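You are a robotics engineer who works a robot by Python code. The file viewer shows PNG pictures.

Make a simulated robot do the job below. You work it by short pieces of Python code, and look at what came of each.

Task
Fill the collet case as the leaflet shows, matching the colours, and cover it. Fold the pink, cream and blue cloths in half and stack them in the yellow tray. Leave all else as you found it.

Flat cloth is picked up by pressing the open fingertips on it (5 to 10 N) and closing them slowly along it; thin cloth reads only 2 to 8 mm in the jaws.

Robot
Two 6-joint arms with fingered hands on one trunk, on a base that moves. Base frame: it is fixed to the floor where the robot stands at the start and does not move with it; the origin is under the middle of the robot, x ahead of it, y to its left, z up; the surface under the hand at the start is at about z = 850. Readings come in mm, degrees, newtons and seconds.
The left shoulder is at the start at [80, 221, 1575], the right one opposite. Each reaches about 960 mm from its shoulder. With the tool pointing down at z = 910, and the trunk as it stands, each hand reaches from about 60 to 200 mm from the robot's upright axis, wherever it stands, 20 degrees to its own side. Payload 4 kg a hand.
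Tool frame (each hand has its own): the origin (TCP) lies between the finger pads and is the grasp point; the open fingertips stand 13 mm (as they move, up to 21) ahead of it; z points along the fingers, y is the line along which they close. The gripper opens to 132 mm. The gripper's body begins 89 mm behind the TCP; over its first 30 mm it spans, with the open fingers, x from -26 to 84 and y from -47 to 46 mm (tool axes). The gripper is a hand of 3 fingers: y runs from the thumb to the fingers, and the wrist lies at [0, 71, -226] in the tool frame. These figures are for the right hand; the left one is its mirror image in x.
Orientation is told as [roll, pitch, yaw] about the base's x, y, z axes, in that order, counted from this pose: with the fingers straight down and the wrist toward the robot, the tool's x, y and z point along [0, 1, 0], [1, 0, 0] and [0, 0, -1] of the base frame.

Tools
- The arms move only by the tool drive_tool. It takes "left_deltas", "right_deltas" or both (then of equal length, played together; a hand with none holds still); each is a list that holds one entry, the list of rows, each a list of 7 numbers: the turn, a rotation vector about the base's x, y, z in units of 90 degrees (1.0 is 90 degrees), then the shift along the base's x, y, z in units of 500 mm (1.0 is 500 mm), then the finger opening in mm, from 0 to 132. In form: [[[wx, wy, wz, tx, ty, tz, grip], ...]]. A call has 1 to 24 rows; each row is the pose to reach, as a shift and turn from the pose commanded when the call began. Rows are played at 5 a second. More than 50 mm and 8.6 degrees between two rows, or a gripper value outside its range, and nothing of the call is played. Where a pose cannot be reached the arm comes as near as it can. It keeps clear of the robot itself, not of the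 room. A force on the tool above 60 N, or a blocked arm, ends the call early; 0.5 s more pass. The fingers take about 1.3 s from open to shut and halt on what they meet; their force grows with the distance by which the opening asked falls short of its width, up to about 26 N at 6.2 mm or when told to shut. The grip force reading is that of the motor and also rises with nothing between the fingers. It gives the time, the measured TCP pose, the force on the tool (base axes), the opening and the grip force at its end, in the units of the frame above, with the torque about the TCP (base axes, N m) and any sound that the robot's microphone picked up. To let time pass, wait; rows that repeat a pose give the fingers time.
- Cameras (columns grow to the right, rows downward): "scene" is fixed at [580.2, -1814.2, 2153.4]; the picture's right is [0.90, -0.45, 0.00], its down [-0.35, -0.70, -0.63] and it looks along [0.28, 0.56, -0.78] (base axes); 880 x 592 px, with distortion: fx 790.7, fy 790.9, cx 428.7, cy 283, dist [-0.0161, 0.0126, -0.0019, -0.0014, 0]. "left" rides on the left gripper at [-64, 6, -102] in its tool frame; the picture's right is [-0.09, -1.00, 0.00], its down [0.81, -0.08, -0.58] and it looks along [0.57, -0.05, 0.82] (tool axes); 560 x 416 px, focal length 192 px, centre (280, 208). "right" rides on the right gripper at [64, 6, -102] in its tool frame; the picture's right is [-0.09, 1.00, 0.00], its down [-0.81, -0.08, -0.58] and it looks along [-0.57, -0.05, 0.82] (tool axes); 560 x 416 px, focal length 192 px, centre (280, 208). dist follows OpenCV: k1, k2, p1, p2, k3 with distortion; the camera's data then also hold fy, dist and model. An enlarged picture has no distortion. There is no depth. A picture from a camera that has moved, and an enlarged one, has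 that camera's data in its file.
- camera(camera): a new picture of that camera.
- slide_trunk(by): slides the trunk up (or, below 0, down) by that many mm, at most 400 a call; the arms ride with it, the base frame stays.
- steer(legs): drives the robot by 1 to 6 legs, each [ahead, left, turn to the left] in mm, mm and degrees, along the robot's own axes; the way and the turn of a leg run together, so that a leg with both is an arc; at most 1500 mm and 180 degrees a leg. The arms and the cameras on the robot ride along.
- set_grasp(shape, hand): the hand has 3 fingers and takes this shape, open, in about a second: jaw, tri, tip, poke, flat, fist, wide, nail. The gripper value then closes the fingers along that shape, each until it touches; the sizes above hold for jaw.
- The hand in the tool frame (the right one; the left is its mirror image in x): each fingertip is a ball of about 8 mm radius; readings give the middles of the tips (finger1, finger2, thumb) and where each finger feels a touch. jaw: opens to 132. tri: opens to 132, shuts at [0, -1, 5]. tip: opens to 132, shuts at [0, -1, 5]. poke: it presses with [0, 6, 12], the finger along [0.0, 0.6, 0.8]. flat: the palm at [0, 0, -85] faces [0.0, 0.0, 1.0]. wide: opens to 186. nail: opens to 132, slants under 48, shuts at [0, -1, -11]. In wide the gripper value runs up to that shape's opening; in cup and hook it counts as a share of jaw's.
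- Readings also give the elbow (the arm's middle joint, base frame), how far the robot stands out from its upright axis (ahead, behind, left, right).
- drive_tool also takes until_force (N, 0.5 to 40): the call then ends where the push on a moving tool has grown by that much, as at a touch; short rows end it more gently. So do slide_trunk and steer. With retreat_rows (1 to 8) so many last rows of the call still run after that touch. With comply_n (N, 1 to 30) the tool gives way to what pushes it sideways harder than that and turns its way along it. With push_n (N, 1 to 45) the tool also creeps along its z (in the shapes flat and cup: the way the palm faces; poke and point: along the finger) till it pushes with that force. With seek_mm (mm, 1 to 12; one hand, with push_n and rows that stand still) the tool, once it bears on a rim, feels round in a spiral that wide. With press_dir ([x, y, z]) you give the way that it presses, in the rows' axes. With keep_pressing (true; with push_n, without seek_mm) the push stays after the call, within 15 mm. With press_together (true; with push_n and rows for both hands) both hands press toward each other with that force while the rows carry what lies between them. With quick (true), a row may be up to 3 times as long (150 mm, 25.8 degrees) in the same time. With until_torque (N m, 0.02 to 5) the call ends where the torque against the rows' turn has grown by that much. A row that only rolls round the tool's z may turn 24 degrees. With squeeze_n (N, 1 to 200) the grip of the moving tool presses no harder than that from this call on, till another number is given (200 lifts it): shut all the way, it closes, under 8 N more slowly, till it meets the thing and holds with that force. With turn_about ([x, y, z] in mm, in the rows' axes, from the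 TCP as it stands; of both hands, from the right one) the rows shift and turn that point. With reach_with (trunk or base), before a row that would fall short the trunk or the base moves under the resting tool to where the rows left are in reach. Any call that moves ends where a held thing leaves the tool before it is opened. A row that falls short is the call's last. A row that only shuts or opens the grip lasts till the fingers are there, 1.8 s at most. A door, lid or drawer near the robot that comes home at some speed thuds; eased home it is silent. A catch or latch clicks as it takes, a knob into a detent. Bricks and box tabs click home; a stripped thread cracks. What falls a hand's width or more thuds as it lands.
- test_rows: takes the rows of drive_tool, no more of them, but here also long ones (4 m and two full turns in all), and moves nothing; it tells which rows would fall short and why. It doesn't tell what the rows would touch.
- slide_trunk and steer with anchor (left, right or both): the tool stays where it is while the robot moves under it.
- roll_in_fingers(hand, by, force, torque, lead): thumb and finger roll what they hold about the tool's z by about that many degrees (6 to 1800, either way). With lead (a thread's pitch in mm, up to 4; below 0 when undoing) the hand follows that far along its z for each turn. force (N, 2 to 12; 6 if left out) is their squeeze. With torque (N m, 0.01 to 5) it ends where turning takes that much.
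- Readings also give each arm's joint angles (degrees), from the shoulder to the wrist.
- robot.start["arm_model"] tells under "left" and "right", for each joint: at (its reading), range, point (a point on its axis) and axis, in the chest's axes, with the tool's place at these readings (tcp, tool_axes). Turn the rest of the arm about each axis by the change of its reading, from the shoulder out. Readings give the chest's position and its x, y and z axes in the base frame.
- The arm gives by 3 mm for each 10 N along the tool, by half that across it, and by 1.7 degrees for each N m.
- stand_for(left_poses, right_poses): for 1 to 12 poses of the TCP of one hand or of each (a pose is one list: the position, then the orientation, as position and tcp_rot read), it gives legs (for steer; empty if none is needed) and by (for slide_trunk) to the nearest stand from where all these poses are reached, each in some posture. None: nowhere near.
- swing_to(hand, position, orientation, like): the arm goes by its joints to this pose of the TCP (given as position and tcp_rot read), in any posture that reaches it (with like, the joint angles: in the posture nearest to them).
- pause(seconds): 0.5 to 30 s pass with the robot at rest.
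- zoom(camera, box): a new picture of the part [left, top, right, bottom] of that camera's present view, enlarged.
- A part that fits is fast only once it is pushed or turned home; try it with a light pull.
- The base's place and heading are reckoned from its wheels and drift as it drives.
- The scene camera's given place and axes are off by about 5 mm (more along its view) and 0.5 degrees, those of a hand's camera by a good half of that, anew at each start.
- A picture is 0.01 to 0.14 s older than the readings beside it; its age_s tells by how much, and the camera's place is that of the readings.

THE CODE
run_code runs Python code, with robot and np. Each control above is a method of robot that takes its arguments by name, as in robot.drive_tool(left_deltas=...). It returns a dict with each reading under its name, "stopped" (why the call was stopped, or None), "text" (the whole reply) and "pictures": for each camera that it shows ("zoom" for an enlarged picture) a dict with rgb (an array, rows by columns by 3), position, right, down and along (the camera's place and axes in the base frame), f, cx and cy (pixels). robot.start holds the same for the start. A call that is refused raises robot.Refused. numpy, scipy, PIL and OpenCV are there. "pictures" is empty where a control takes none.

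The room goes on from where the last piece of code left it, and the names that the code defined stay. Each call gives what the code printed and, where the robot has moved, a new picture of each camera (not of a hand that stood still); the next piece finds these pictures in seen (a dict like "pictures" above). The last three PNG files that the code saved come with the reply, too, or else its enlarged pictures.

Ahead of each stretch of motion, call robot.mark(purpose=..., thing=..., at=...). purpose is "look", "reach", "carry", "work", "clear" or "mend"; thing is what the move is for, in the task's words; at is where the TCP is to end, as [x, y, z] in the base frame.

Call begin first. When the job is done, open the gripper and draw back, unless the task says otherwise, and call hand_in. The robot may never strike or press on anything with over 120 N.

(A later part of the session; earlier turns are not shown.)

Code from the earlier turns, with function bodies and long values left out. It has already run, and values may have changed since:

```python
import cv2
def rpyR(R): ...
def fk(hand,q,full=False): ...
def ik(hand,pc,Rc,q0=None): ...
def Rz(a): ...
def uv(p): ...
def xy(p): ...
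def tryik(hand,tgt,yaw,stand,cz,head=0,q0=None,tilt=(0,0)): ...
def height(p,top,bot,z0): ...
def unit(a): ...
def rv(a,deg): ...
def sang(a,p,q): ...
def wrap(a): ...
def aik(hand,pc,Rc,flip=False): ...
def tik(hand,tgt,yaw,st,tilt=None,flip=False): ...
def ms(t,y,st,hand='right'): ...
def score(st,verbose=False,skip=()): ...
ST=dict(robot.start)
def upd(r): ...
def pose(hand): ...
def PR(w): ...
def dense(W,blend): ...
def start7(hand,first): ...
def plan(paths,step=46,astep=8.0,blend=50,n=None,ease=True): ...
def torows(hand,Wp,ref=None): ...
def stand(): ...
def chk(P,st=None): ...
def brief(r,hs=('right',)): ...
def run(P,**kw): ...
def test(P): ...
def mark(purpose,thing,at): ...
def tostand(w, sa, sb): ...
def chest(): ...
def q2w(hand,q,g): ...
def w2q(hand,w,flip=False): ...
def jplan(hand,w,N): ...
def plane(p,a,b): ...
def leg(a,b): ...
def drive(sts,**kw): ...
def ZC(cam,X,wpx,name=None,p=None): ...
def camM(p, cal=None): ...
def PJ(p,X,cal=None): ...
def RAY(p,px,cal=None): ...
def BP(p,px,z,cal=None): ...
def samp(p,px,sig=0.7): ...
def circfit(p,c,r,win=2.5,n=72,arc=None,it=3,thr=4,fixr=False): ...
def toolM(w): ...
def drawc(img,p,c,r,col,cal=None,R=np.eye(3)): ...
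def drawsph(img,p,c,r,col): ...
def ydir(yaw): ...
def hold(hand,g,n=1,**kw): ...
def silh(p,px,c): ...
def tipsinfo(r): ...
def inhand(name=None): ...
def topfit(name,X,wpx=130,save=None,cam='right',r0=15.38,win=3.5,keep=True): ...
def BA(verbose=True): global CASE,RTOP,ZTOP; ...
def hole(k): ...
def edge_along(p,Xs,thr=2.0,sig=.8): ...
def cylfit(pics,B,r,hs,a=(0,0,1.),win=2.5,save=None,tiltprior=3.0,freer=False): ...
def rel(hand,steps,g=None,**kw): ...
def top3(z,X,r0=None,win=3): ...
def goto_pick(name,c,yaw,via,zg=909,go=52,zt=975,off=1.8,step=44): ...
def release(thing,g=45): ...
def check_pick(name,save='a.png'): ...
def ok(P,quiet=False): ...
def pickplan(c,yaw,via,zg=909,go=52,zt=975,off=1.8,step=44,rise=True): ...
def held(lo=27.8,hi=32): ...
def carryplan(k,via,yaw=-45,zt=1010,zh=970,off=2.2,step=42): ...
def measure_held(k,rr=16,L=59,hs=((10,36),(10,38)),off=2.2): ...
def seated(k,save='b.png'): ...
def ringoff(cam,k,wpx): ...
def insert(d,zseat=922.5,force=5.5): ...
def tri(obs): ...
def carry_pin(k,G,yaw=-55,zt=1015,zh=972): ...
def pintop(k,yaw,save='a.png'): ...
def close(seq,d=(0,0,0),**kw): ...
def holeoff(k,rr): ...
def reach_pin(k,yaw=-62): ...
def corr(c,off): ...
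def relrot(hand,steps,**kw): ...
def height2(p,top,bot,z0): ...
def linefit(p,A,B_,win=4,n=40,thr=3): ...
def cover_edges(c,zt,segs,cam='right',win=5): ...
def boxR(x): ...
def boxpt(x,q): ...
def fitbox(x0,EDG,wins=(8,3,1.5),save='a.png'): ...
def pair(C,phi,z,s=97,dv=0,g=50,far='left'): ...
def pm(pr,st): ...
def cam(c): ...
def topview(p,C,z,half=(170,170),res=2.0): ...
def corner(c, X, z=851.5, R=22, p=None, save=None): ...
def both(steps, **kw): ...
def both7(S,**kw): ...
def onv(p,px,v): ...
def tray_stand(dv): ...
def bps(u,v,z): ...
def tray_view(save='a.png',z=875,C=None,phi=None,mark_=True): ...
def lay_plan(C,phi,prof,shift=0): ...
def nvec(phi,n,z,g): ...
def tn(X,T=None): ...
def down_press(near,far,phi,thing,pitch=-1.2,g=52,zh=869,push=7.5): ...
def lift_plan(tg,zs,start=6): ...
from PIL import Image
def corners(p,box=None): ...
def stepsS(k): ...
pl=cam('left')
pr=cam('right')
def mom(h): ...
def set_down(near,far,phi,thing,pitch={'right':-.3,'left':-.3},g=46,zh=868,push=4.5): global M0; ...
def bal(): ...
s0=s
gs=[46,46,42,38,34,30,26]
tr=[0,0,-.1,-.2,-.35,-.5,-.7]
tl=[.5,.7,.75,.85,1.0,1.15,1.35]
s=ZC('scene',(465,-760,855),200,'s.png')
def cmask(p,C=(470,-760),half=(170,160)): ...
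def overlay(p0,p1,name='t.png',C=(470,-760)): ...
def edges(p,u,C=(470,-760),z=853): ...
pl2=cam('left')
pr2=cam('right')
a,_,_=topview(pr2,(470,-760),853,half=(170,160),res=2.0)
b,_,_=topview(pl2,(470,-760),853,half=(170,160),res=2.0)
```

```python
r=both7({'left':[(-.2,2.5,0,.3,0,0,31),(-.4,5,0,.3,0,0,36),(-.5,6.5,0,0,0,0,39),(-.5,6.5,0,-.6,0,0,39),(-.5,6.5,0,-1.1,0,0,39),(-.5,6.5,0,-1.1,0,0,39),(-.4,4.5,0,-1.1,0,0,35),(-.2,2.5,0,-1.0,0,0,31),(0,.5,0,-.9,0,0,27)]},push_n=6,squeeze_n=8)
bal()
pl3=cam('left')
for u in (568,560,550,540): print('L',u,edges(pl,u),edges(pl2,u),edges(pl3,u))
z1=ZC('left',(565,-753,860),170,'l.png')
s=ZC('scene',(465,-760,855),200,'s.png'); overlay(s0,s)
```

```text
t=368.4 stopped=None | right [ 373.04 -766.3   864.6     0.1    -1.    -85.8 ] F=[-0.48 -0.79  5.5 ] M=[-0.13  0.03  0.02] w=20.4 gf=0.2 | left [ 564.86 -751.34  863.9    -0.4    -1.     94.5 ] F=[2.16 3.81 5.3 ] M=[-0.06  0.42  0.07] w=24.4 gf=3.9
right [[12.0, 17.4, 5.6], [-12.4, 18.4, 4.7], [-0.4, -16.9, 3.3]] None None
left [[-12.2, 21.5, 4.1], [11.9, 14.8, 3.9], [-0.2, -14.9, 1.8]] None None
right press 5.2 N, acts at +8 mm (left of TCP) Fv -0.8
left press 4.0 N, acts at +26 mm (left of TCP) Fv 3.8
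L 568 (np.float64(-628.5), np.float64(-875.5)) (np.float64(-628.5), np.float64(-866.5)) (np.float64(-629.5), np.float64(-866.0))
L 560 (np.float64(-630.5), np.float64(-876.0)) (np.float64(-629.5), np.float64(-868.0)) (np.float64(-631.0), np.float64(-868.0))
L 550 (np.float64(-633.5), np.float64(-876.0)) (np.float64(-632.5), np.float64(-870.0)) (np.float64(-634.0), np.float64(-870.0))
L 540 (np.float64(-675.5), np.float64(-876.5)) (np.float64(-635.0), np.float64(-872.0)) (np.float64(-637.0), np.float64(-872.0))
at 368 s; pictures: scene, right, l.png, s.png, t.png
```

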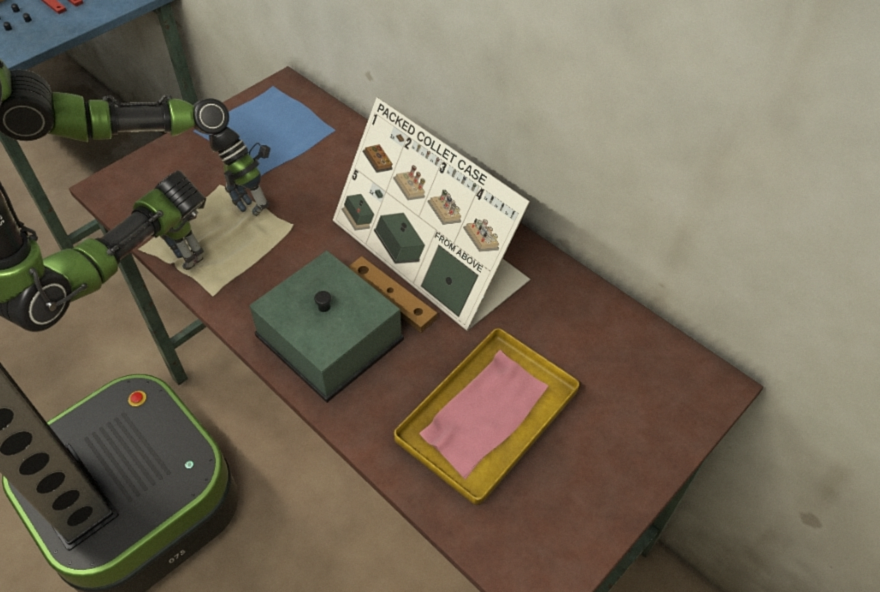

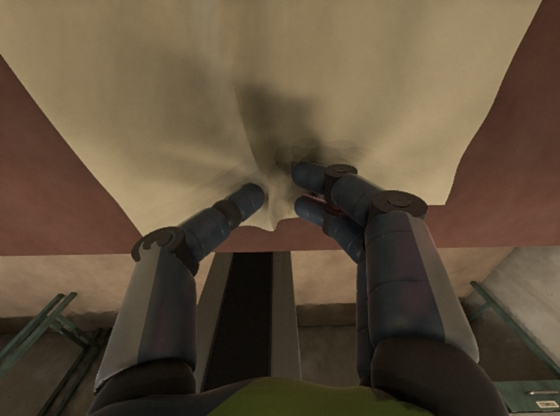

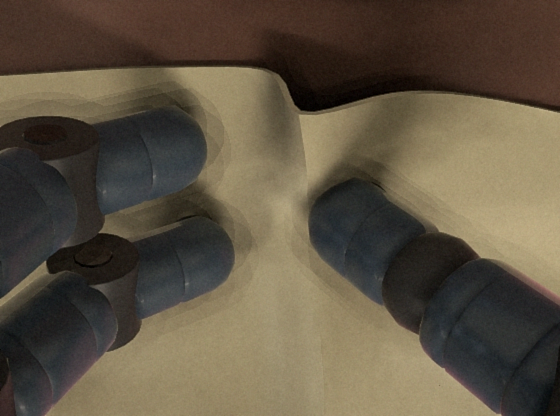

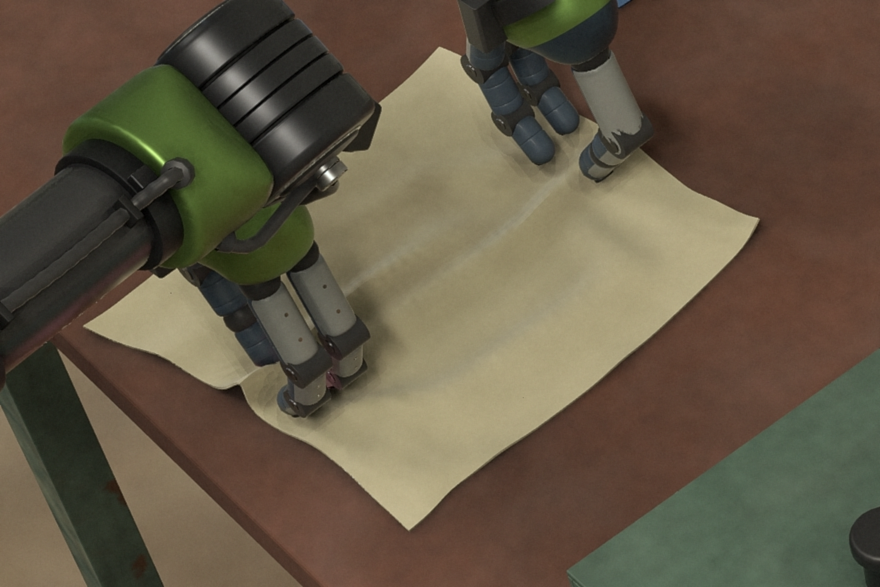

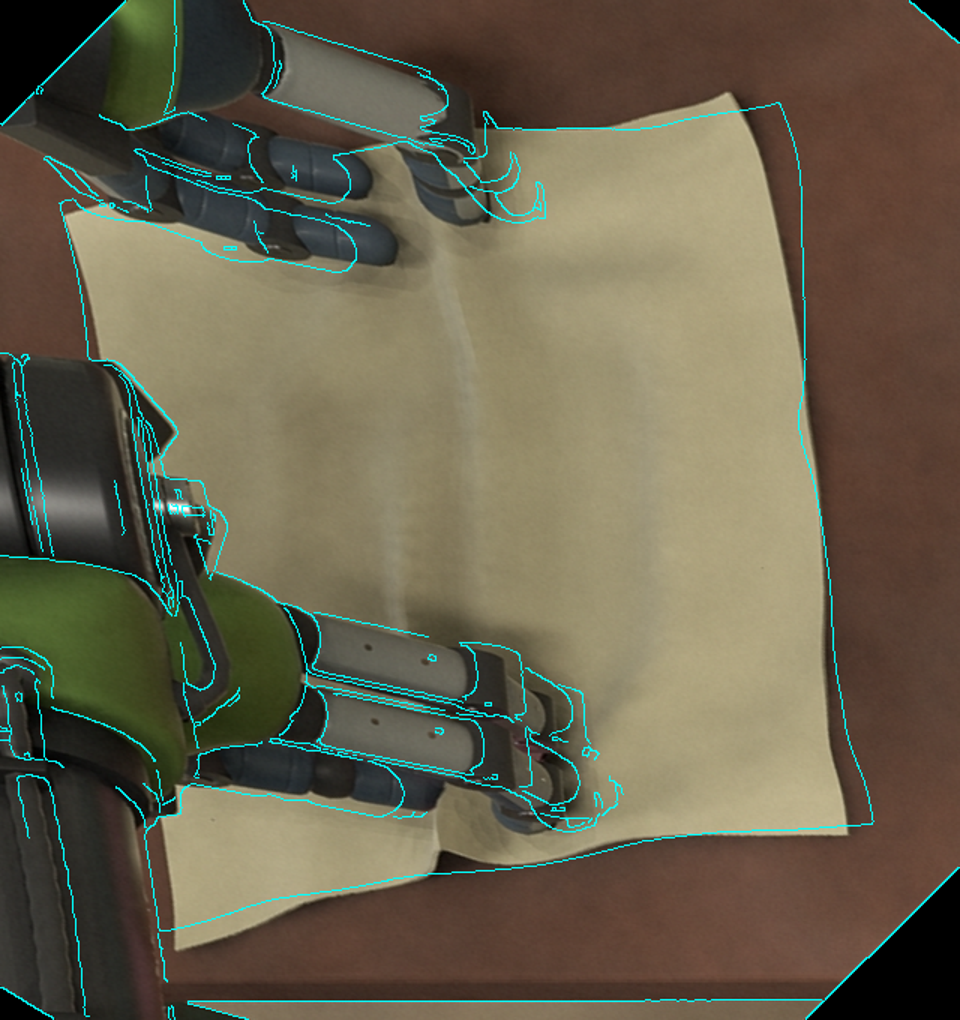

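```python
gs=[23,19,15,11,7,3,0,0]
tr=[0,-.1,-.2,-.3,-.4,-.5,-.5,-.5]; tl=[0,.05,.1,.2,.3,.4,.5,.5]; dl=[-1,-2,-2.5,-2.5,-2.5,-2.5,-2.5,-2.5]
r=both7({'right':[(0,0,0,t,0,0,min(g,20 if i==0 else g)) for i,(g,t) in enumerate(zip(gs,tr))],'left':[(0,d,0,t,0,0,g) for g,t,d in zip(gs,tl,dl)]},push_n=4.8,squeeze_n=8.5)
bal()
pl3=cam('left'); pr3=cam('right')
for u in (568,560,550,540): print('L',u,edges(pl,u),edges(pl3,u))
for u in (375,390,405): print('R',u,edges(pr,u),edges(pr3,u))
z1=ZC('left',(565,-753,860),170,'l.png'); z2=ZC('right',(373,-766,860),170,'r.png')
s=ZC('scene',(465,-760,855),200,'s.png')
```

```text
t=370.7 stopped=None | right [ 372.85 -766.55  862.9     0.1    -1.7   -85.3 ] F=[-0.6   0.42  4.5 ] M=[-0.07 -0.05  0.01] w=8.4 gf=8.3 | left [ 564.2  -754.49  862.8    -0.2    -1.     94.5 ] F=[-0.17  1.65  5.3 ] M=[-0.07  0.35  0.07] w=8.8 gf=8.9
right [[11.7, 8.8, 3.6], [-12.4, 7.8, 3.1], [0.0, -6.8, 1.6]] None None
left [[-12.2, 9.8, 2.7], [11.9, 5.4, 2.5], [0.3, -6.7, 1.1]] None None
right press 4.2 N, acts at +23 mm (left of TCP) Fv 0.4
left press 4.0 N, acts at +23 mm (left of TCP) Fv 1.6
L 568 (np.float64(-628.5), np.float64(-875.5)) (np.float64(-637.0), np.float64(-858.0))
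L 560 (np.float64(-630.5), np.float64(-876.0)) (np.float64(-639.0), np.float64(-860.0))
L 550 (np.float64(-633.5), np.float64(-876.0)) (np.float64(-642.0), np.float64(-862.5))
L 540 (np.float64(-675.5), np.float64(-876.5)) (np.float64(-644.0), np.float64(-865.5))
R 375 (np.float64(-644.0), np.float64(-890.5)) (np.float64(-666.0), np.float64(-882.5))
R 390 (np.float64(-641.5), np.float64(-885.0)) (np.float64(-662.5), np.float64(-879.0))
R 405 (np.float64(-640.0), np.float64(-884.5)) (np.float64(-660.0), np.float64(-878.5))
at 371 s; pictures: scene, right, left, l.png, r.png, s.png
```

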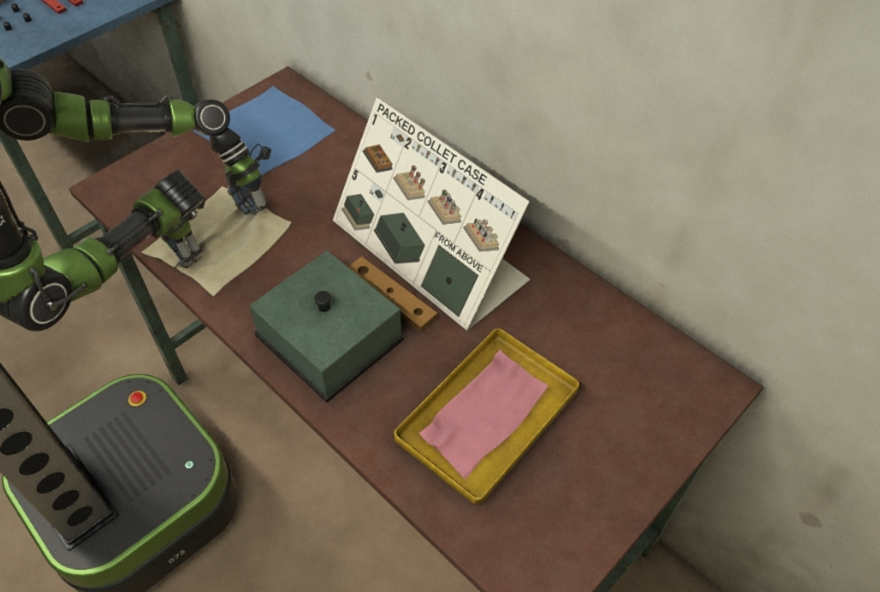

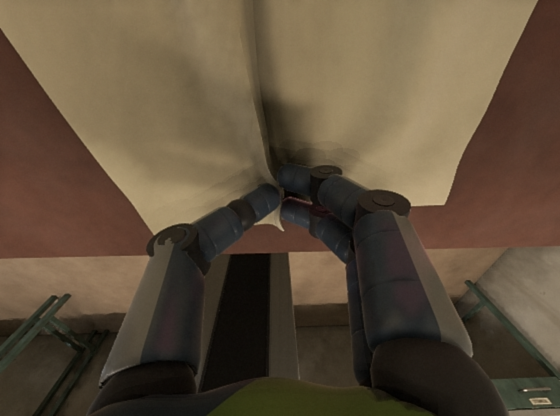

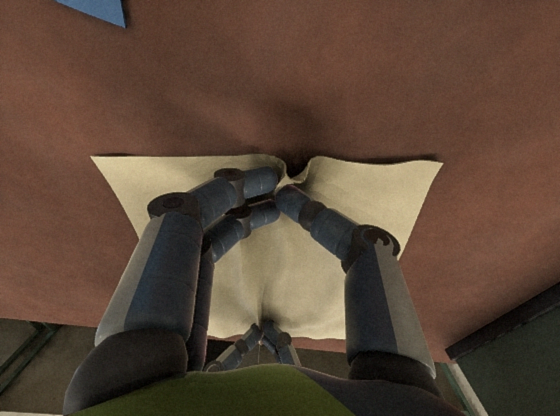

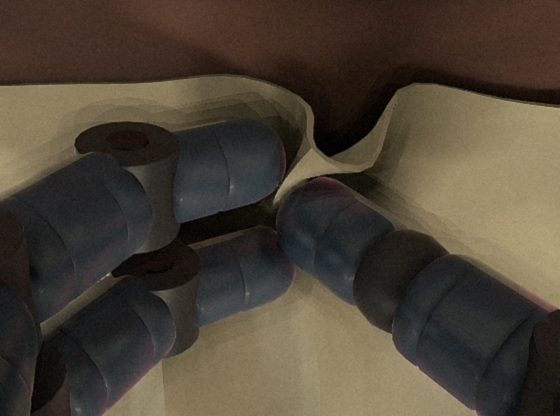

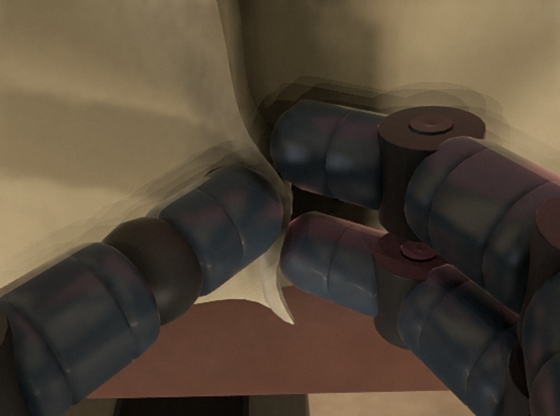

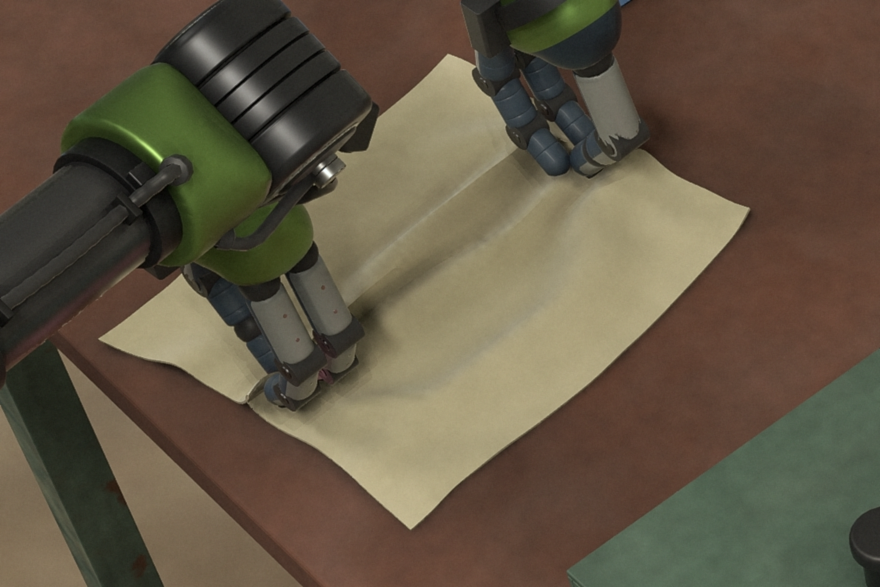

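```python
wr,wl=pose('right'),pose('left')
# thumb / finger stations
tR=np.array([373.3,-774.3]); tL=np.array([564.0,-748.7])
dR=tR-wr[:2]; dL=tL-wl[:2]
S={'right':[(0,0,2.5,.3,0,0,9),(dR[0]*.5,dR[1]*.5,4.5,1.0,0,0,15),(dR[0],dR[1],5,2.0,0,0,21),(dR[0],dR[1],3.5,2.3,0,0,21)],
   'left':[(0,0,2.5,-.3,0,0,9),(dL[0]*.5,dL[1]*.5,5,-.8,0,0,17),(dL[0],dL[1],6,-1.5,0,0,26),(dL[0],dL[1],3.5,-1.6,0,0,26)]}
r=both7(S)
r=both({'right':[(0,0,0,21)]*4,'left':[(0,0,0,26)]*4},push_n=5)
def sides():
    pl3=cam('left'); pr3=cam('right')
    for h,p in (('right',pr3),('left',pl3)):
        w=pose(h); e=edges(p,w[0]+(3 if h=='right' else -3)); T=np.array(ST[h+'_fingertips']); sg=1 if h=='left' else -1
        vf=w[1]+sg*T[:2,1].mean(); vt=w[1]+sg*T[2,1]; a,b=max(vf,vt),min(vf,vt)
        print(h,'edges',e,'tips',round(a,1),round(b,1),'left half %.1f right half %.1f'%(e[0]-a,b-e[1]))
sides()
z1=ZC('left',(565,-753,860),170,'l.png'); z2=ZC('right',(373,-766,860),170,'r.png')
s=ZC('scene',(465,-760,855),200,'s.png')
```

```text
t=373.1 stopped=None | right [ 373.13 -773.73  865.      0.3     0.6   -85.3 ] F=[-0.03  0.54 -0.2 ] M=[-0.04 -0.02  0.01] w=16.2 gf=0.7 | left [ 564.44 -749.5   866.     -0.1     0.1    94.6 ] F=[2.59 0.16 3.7 ] M=[-0.07  0.42  0.  ] w=24.8 gf=0.1
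right [[11.9, 14.1, 5.8], [-11.9, 13.0, 4.6], [0.0, -16.2, 3.2]] None None
left [[-12.2, 21.7, 6.1], [11.5, 19.1, 5.1], [-0.1, -22.2, 3.9]] None None
t=374.4 stopped=None | right [ 373.25 -773.67  864.4     0.2     0.5   -85.4 ] F=[-1.37 -0.59  5.1 ] M=[-0.11 -0.02  0.03] w=15.5 gf=0.9 | left [ 564.41 -749.59  865.5    -0.1     0.1    94.6 ] F=[1.53 0.74 5.5 ] M=[-0.13  0.43  0.03] w=26.3 gf=0.0
right [[11.9, 14.1, 5.8], [-12.7, 12.8, 3.7], [0.4, -17.6, 3.3]] None [-1.07, -0.51, 4.07]
left [[-11.8, 21.6, 5.0], [12.9, 20.3, 5.1], [-0.1, -22.2, 3.9]] None [1.88, 1.14, 4.36]
right edges (np.float64(-668.0), np.float64(-883.5)) tips -756.1 -787.1 left half 88.1 right half 96.4
left edges (np.float64(-635.5), np.float64(-861.0)) tips -728.6 -771.8 left half 93.1 right half 89.2
at 374 s; pictures: scene, right, left, l.png, r.png, s.png
```

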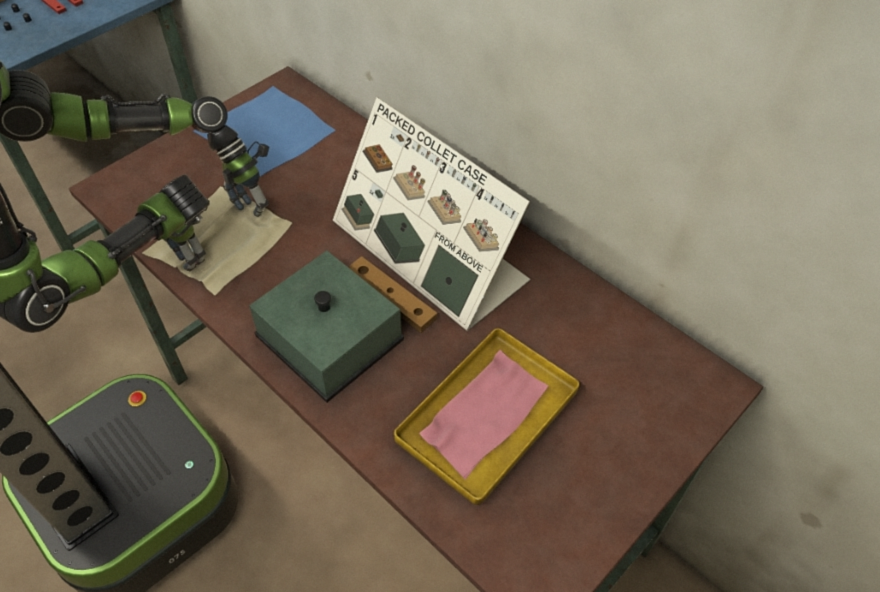

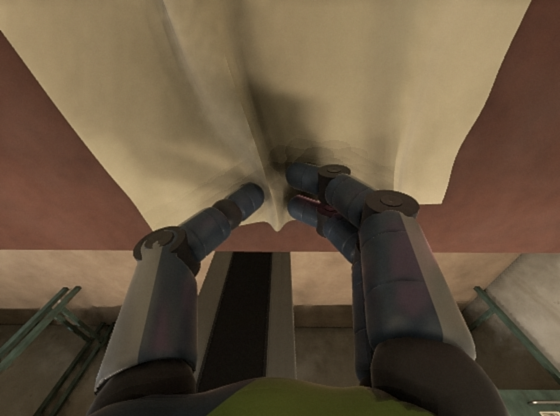

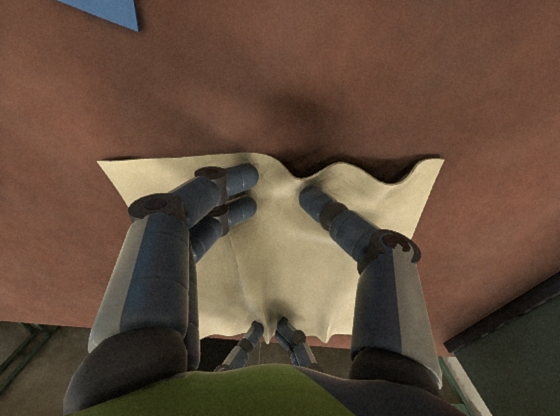

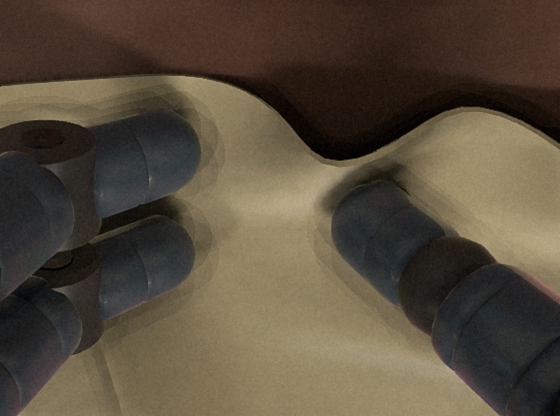

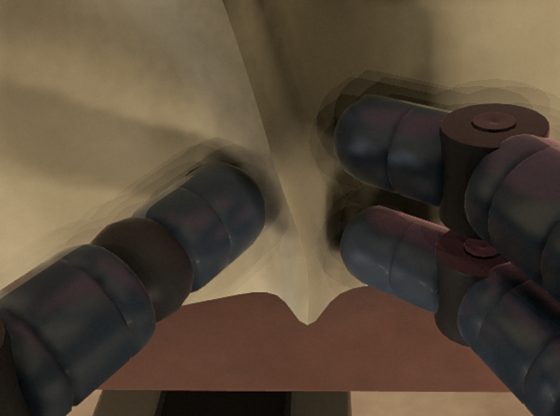

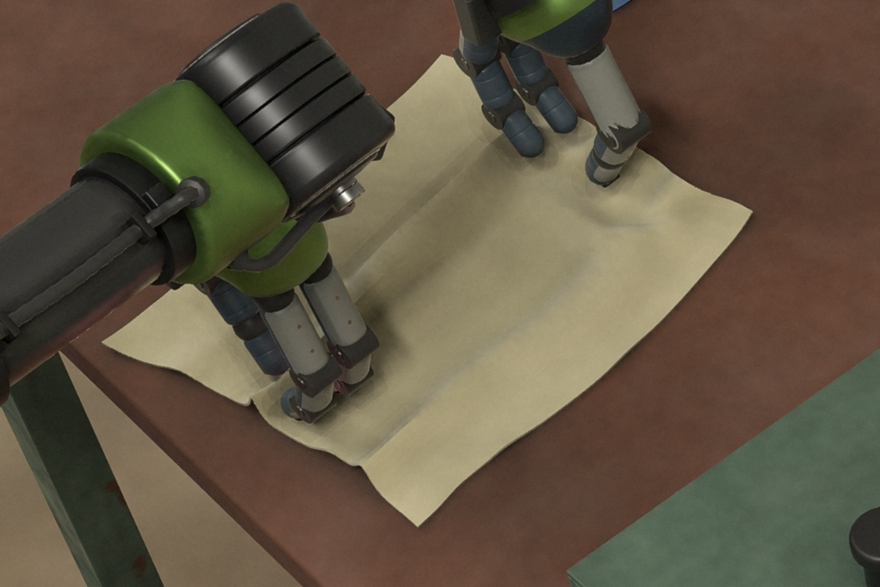

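```python
w=pose('right'); t=np.array([374.2,-781.5]); d=t-w[:2]
r=both7({'right':[(0,0,5,0,0,0,21),(0,0,11,0,0,0,21),(d[0]*.6,d[1]*.6,13,0,0,0,26),(d[0],d[1],12,0,0,0,30),(d[0],d[1],6,0,0,0,30),(d[0],d[1],2.5,0,0,0,30)]})
e=t-pose('right')[:2]
r=both({'right':[(e[0],e[1],0,30)]*4},push_n=5)
sides()
z2=ZC('right',(373,-780,860),260,'r.png')
s=ZC('scene',(465,-760,855),200,'s.png')
```

```text
t=375.9 stopped=None | right [ 373.97 -781.42  865.3     0.3     0.6   -85.3 ] F=[-0.15  0.79  0.7 ] M=[-0.19  0.03  0.03] w=30.1 gf=0.0 | left [ 564.69 -749.37  865.6     0.      0.     94.6 ] F=[2.   0.58 5.5 ] M=[-0.03  0.51  0.01] w=25.3 gf=0.1
right [[12.4, 21.6, 4.4], [-11.4, 23.1, 4.6], [0.4, -23.9, 3.8]] None None
left [[-11.8, 21.6, 5.0], [12.3, 21.1, 5.7], [-0.1, -22.2, 3.9]] None None
t=376.8 stopped=None | right [ 374.   -781.65  865.1     0.2     0.5   -85.4 ] F=[-1.08 -0.37  5.5 ] M=[-0.2   0.08  0.02] w=30.1 gf=0.0 | left [ 564.66 -749.47  865.5    -0.1     0.1    94.6 ] F=[2.16 0.74 4.9 ] M=[-0.04  0.52  0.02] w=25.8 gf=0.1
right [[12.4, 21.6, 4.4], [-11.4, 23.1, 4.6], [0.4, -23.9, 3.8]] None [-1.36, -0.3, 4.92]
left [[-11.8, 21.6, 5.0], [11.8, 20.7, 4.6], [-0.1, -22.2, 3.9]] None [1.96, 1.27, 4.66]
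right edges (np.float64(-668.0), np.float64(-883.5)) tips -757.7 -804.0 left half 89.7 right half 79.5
left edges (np.float64(-635.5), np.float64(-861.5)) tips -728.3 -771.7 left half 92.8 right half 89.8
at 377 s; pictures: scene, right, r.png, s.png
```

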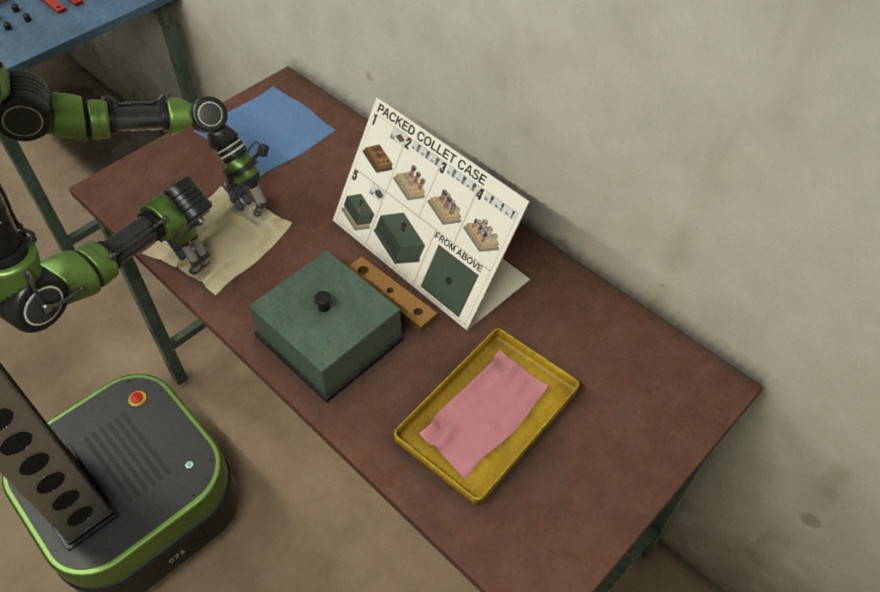

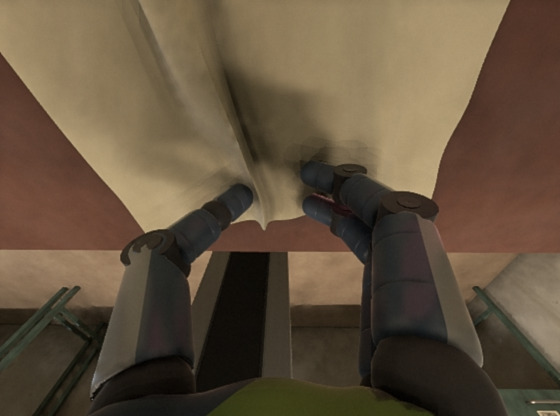

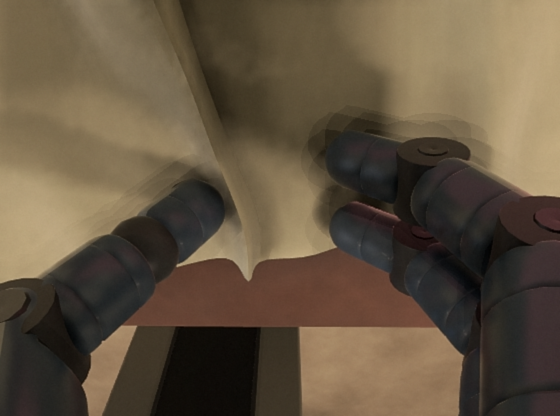

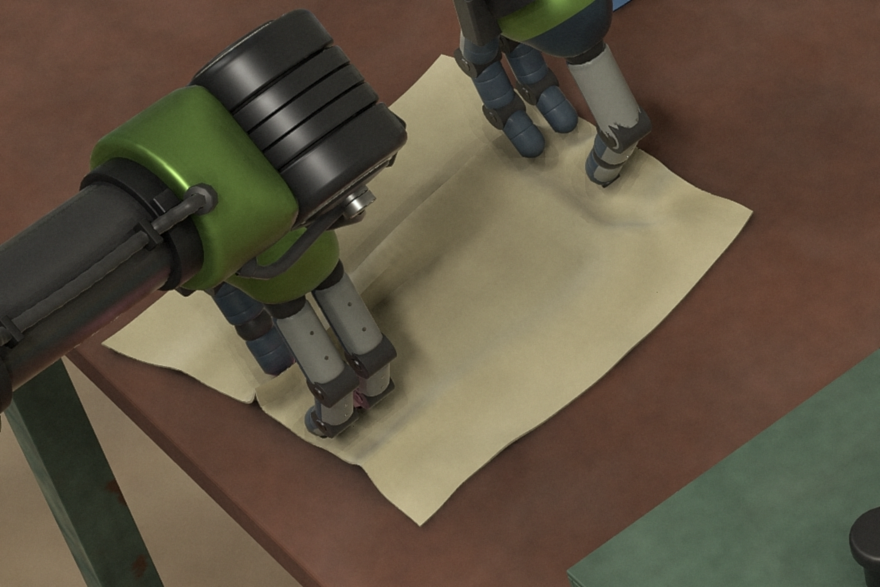

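```python
n_=ydir(4.5+90)
def closing(g0,sg,N=9):
    gs=list(np.linspace(g0-3.5,0,N-1))+[0]
    out=[]
    for g in gs:
        d=sg*min(g0-g,g0+1)*.5*min(1,1.0); out.append((n_[0]*d,n_[1]*d,0,float(g)))
    return out
r=both({'right':closing(30,+1),'left':closing(26,-1)},push_n=5,squeeze_n=8.5)
sides()
z1=ZC('left',(565,-760,860),170,'l.png'); z2=ZC('right',(373,-766,860),170,'r.png')
s=ZC('scene',(465,-760,855),200,'s.png')
```

```text
t=379.3 stopped=None | right [ 373.28 -767.44  863.1     0.3     0.5   -85.3 ] F=[ 0.67 -2.66  3.9 ] M=[-0.09  0.03  0.05] w=13.3 gf=8.2 | left [ 565.3  -761.43  863.3    -0.2     0.     94.7 ] F=[1.13 5.11 7.  ] M=[-0.08  0.44  0.06] w=9.2 gf=8.3
right [[11.7, 11.1, 3.0], [-11.2, 10.8, 2.4], [-0.2, -8.9, 0.9]] None None
left [[-12.3, 11.0, 2.3], [11.8, 5.9, 3.1], [-0.1, -6.4, 1.1]] None None
right edges (np.float64(-673.0), np.float64(-861.5)) tips -758.5 -778.4 left half 85.5 right half 83.1
left edges (np.float64(-648.0), np.float64(-862.5)) tips -753.0 -767.8 left half 105.0 right half 94.7
at 379 s; pictures: scene, right, left, l.png, r.png, s.png
```

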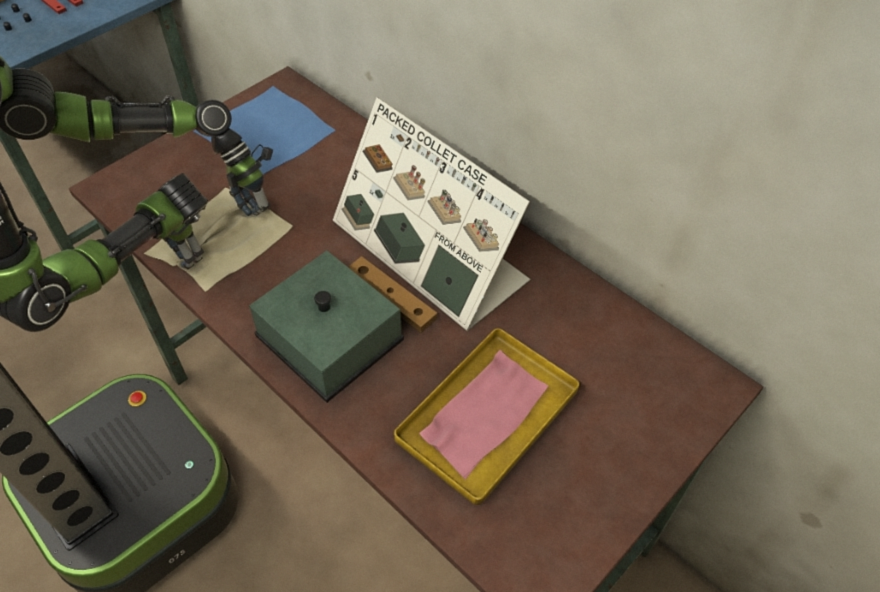

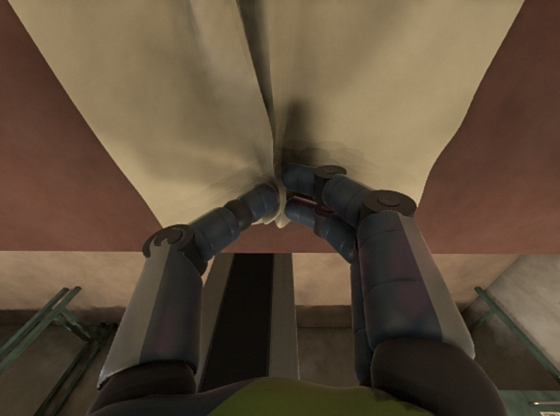

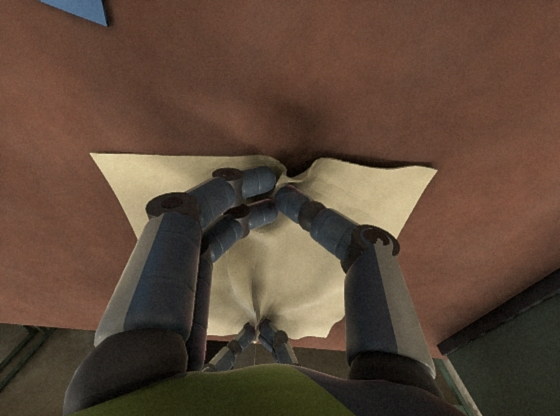

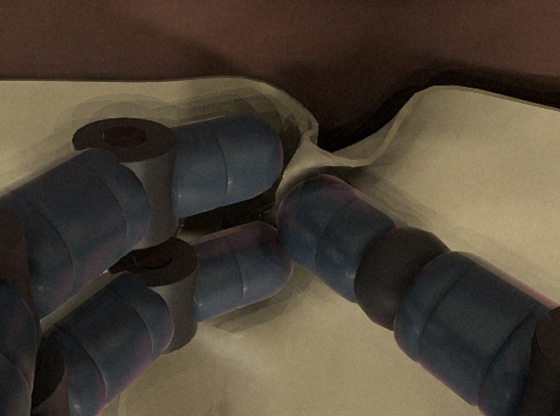

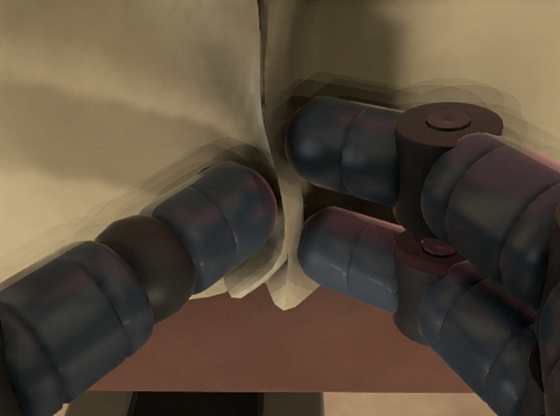

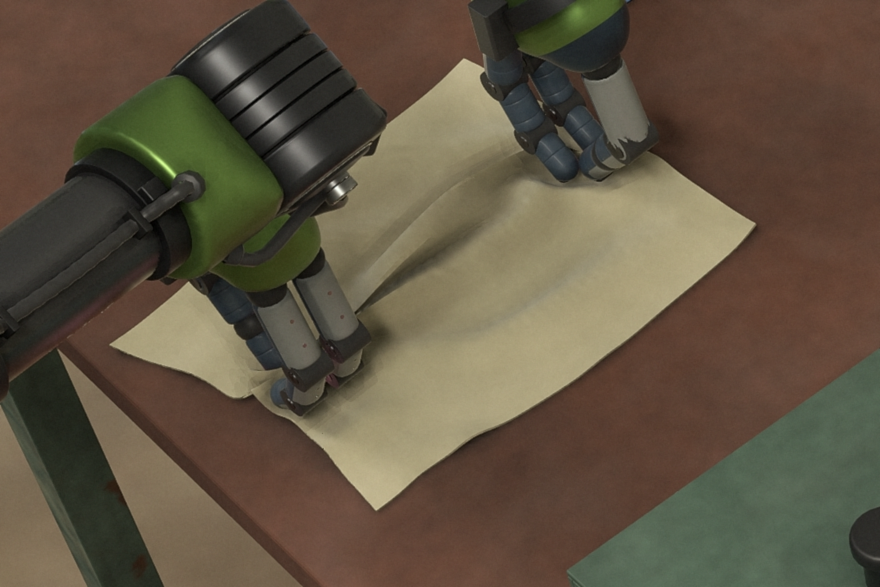

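```python
r=both([(0,0,0,0)]*2,push_n=2,squeeze_n=20)
tg=pair((481,-760),-3.5,1125,s=97,g=0)
tg['right'][3:6]=[0,0,-87]; tg['left'][3:6]=[0,0,87]
zs=[3,9,17,27,39,53,69,86,104,122,140,160,185,210,232,250,261]
P=lift_plan(tg,zs,start=6); chk(P)
if ok(P):
    P1={h:P[h][:11] for h in P}
    mark('work','cream cloth',P['right'][-1]); r=run(P1)
s=ZC('scene',(470,-760,930),170,'s.png')
```

```text
t=380.0 stopped=None | right [ 373.47 -767.82  863.      0.2     0.6   -85.4 ] F=[ 0.15 -1.11  1.5 ] M=[-0.09  0.03  0.05] w=11.3 gf=19.6 | left [ 564.85 -762.75  864.2    -0.1     0.1    94.5 ] F=[2.67 1.3  2.5 ] M=[-0.17  0.54  0.01] w=5.7 gf=19.3
right [[12.2, 8.8, 3.1], [-11.7, 9.0, 3.9], [-0.1, -7.0, 1.1]] None [0.68, -2.09, 3.33]
left [[-12.1, 8.7, 4.7], [11.5, 2.4, 1.8], [0.1, -4.1, -0.3]] None [1.13, 3.2, 4.19]
left 17 rows; min joint margin 17.5, min reach margin 49.0 end q [-22.95  25.56   0.    91.98  36.5  -97.47 125.03]
right 17 rows; min joint margin 3.9, min reach margin 178.0 end q [ -18.84   -3.85    0.    131.44   42.43 -111.07  124.16]
t=382.8 stopped=None | left [ 571.99 -763.52 1004.      0.      0.1    90.8 ] F=[2.35 0.99 0.5 ] M=[-0.15  0.45  0.02] w=3.8 gf=19.9 | right [ 378.92 -759.97 1002.3    -0.1     0.3   -86.4 ] F=[ 0.16  0.47 -1.1 ] M=[-0.06  0.03  0.  ] w=11.1 gf=20.1
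at 383 s; pictures: scene, right, left, s.png
```

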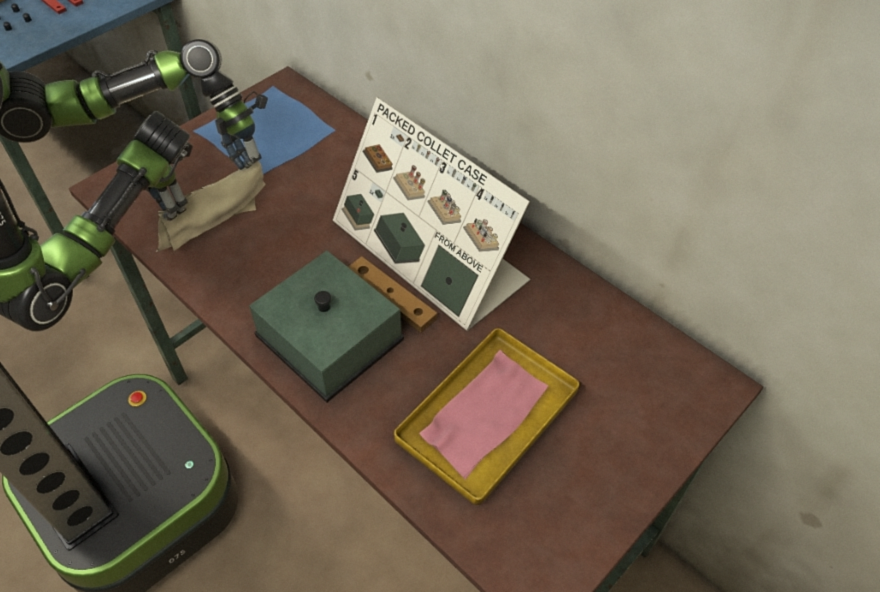

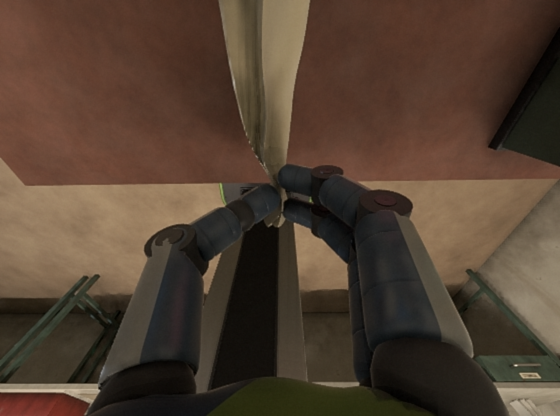

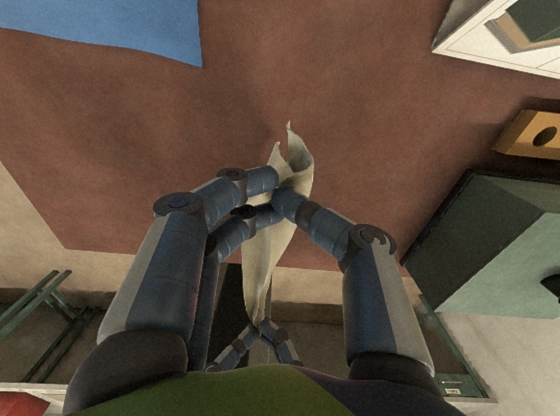

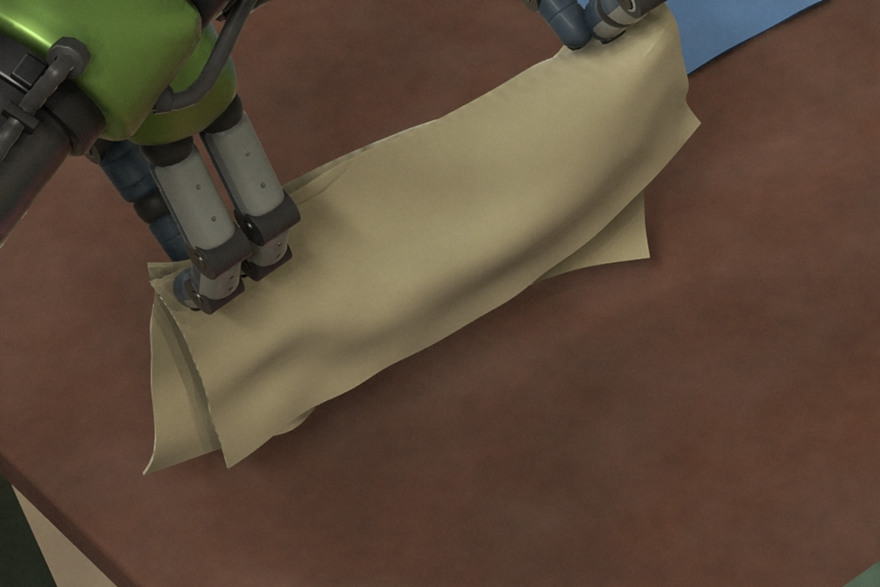

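```python
z1=ZC('left',(600,-770,930),150,'l.png')
s=ZC('scene',(470,-760,930),170,'s.png')
z2=ZC('right',(400,-760,930),260,'r.png')
for px in [(700,123),(649,258),(228,467),(144,473)]:
    print(px,[np.round(onv(s,px,v)[0],0) for v in (-750,-765,-780)])
```

```text
(700, 123) [array([ 615., -750.,  911.]), array([ 607., -765.,  927.]), array([ 598., -780.,  943.])]
(649, 258) [array([ 575., -750.,  856.]), array([ 567., -765.,  873.]), array([ 560., -780.,  889.])]
(228, 467) [array([ 365., -750.,  887.]), array([ 360., -765.,  903.]), array([ 355., -780.,  919.])]
(144, 473) [array([ 332., -750.,  910.]), array([ 327., -765.,  926.]), array([ 323., -780.,  942.])]
at 387 s; pictures: l.png, s.png, r.png
```

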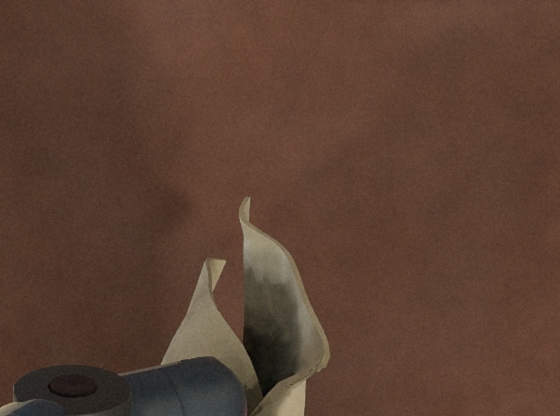

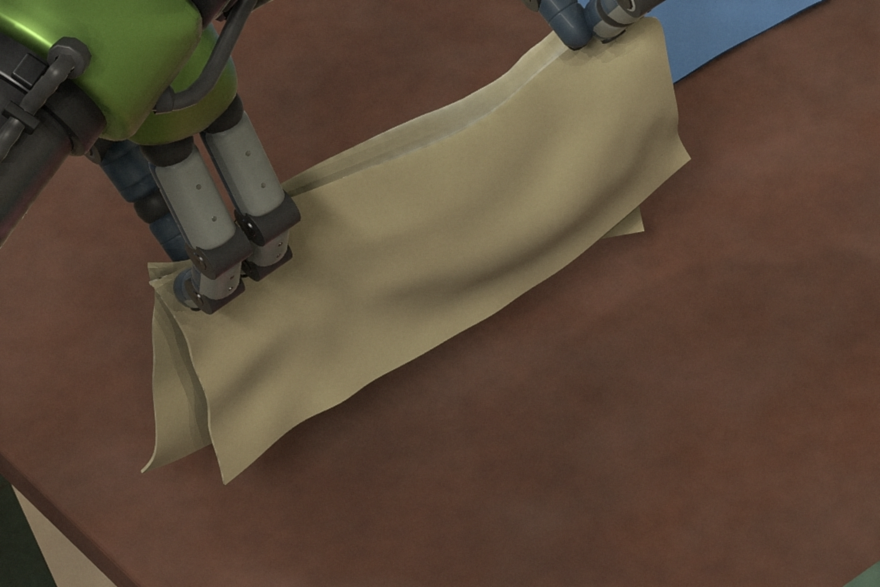

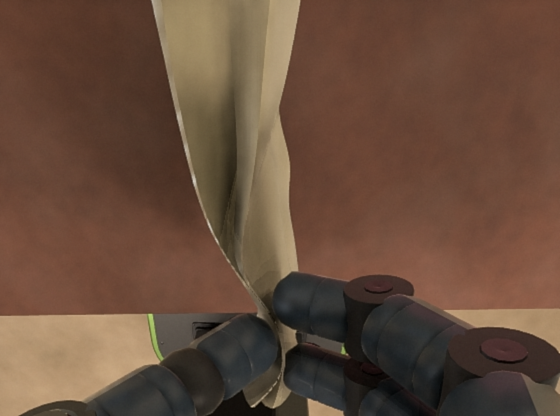

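```python
print(tri([(s,(690,158)),(z1,(248,197))]),tri([(s,(644,231)),(z1,(225,260))]))
for px in [(225,484),(142,471)]:
    print(px,[np.round(onv(s,px,v)[0],0) for v in (-735,-750,-765,-780)])
s=ZC('scene',(470,-760,930),170,'s.png'); z1=ZC('left',(520,-765,930),330,'l.png'); z2=ZC('right',(400,-760,930),400,'r.png')
```

```text
(array([ 599.7 , -762.96,  909.34]), [0.48, 0.48]) (array([ 573.98, -757.76,  879.19]), [1.75, 1.75])
(225, 484) [array([ 367., -735.,  863.]), array([ 362., -750.,  879.]), array([ 356., -765.,  896.]), array([ 351., -780.,  912.])]
(142, 471) [array([ 336., -735.,  896.]), array([ 332., -750.,  912.]), array([ 327., -765.,  928.]), array([ 322., -780.,  944.])]
at 391 s; pictures: s.png, l.png, r.png
```

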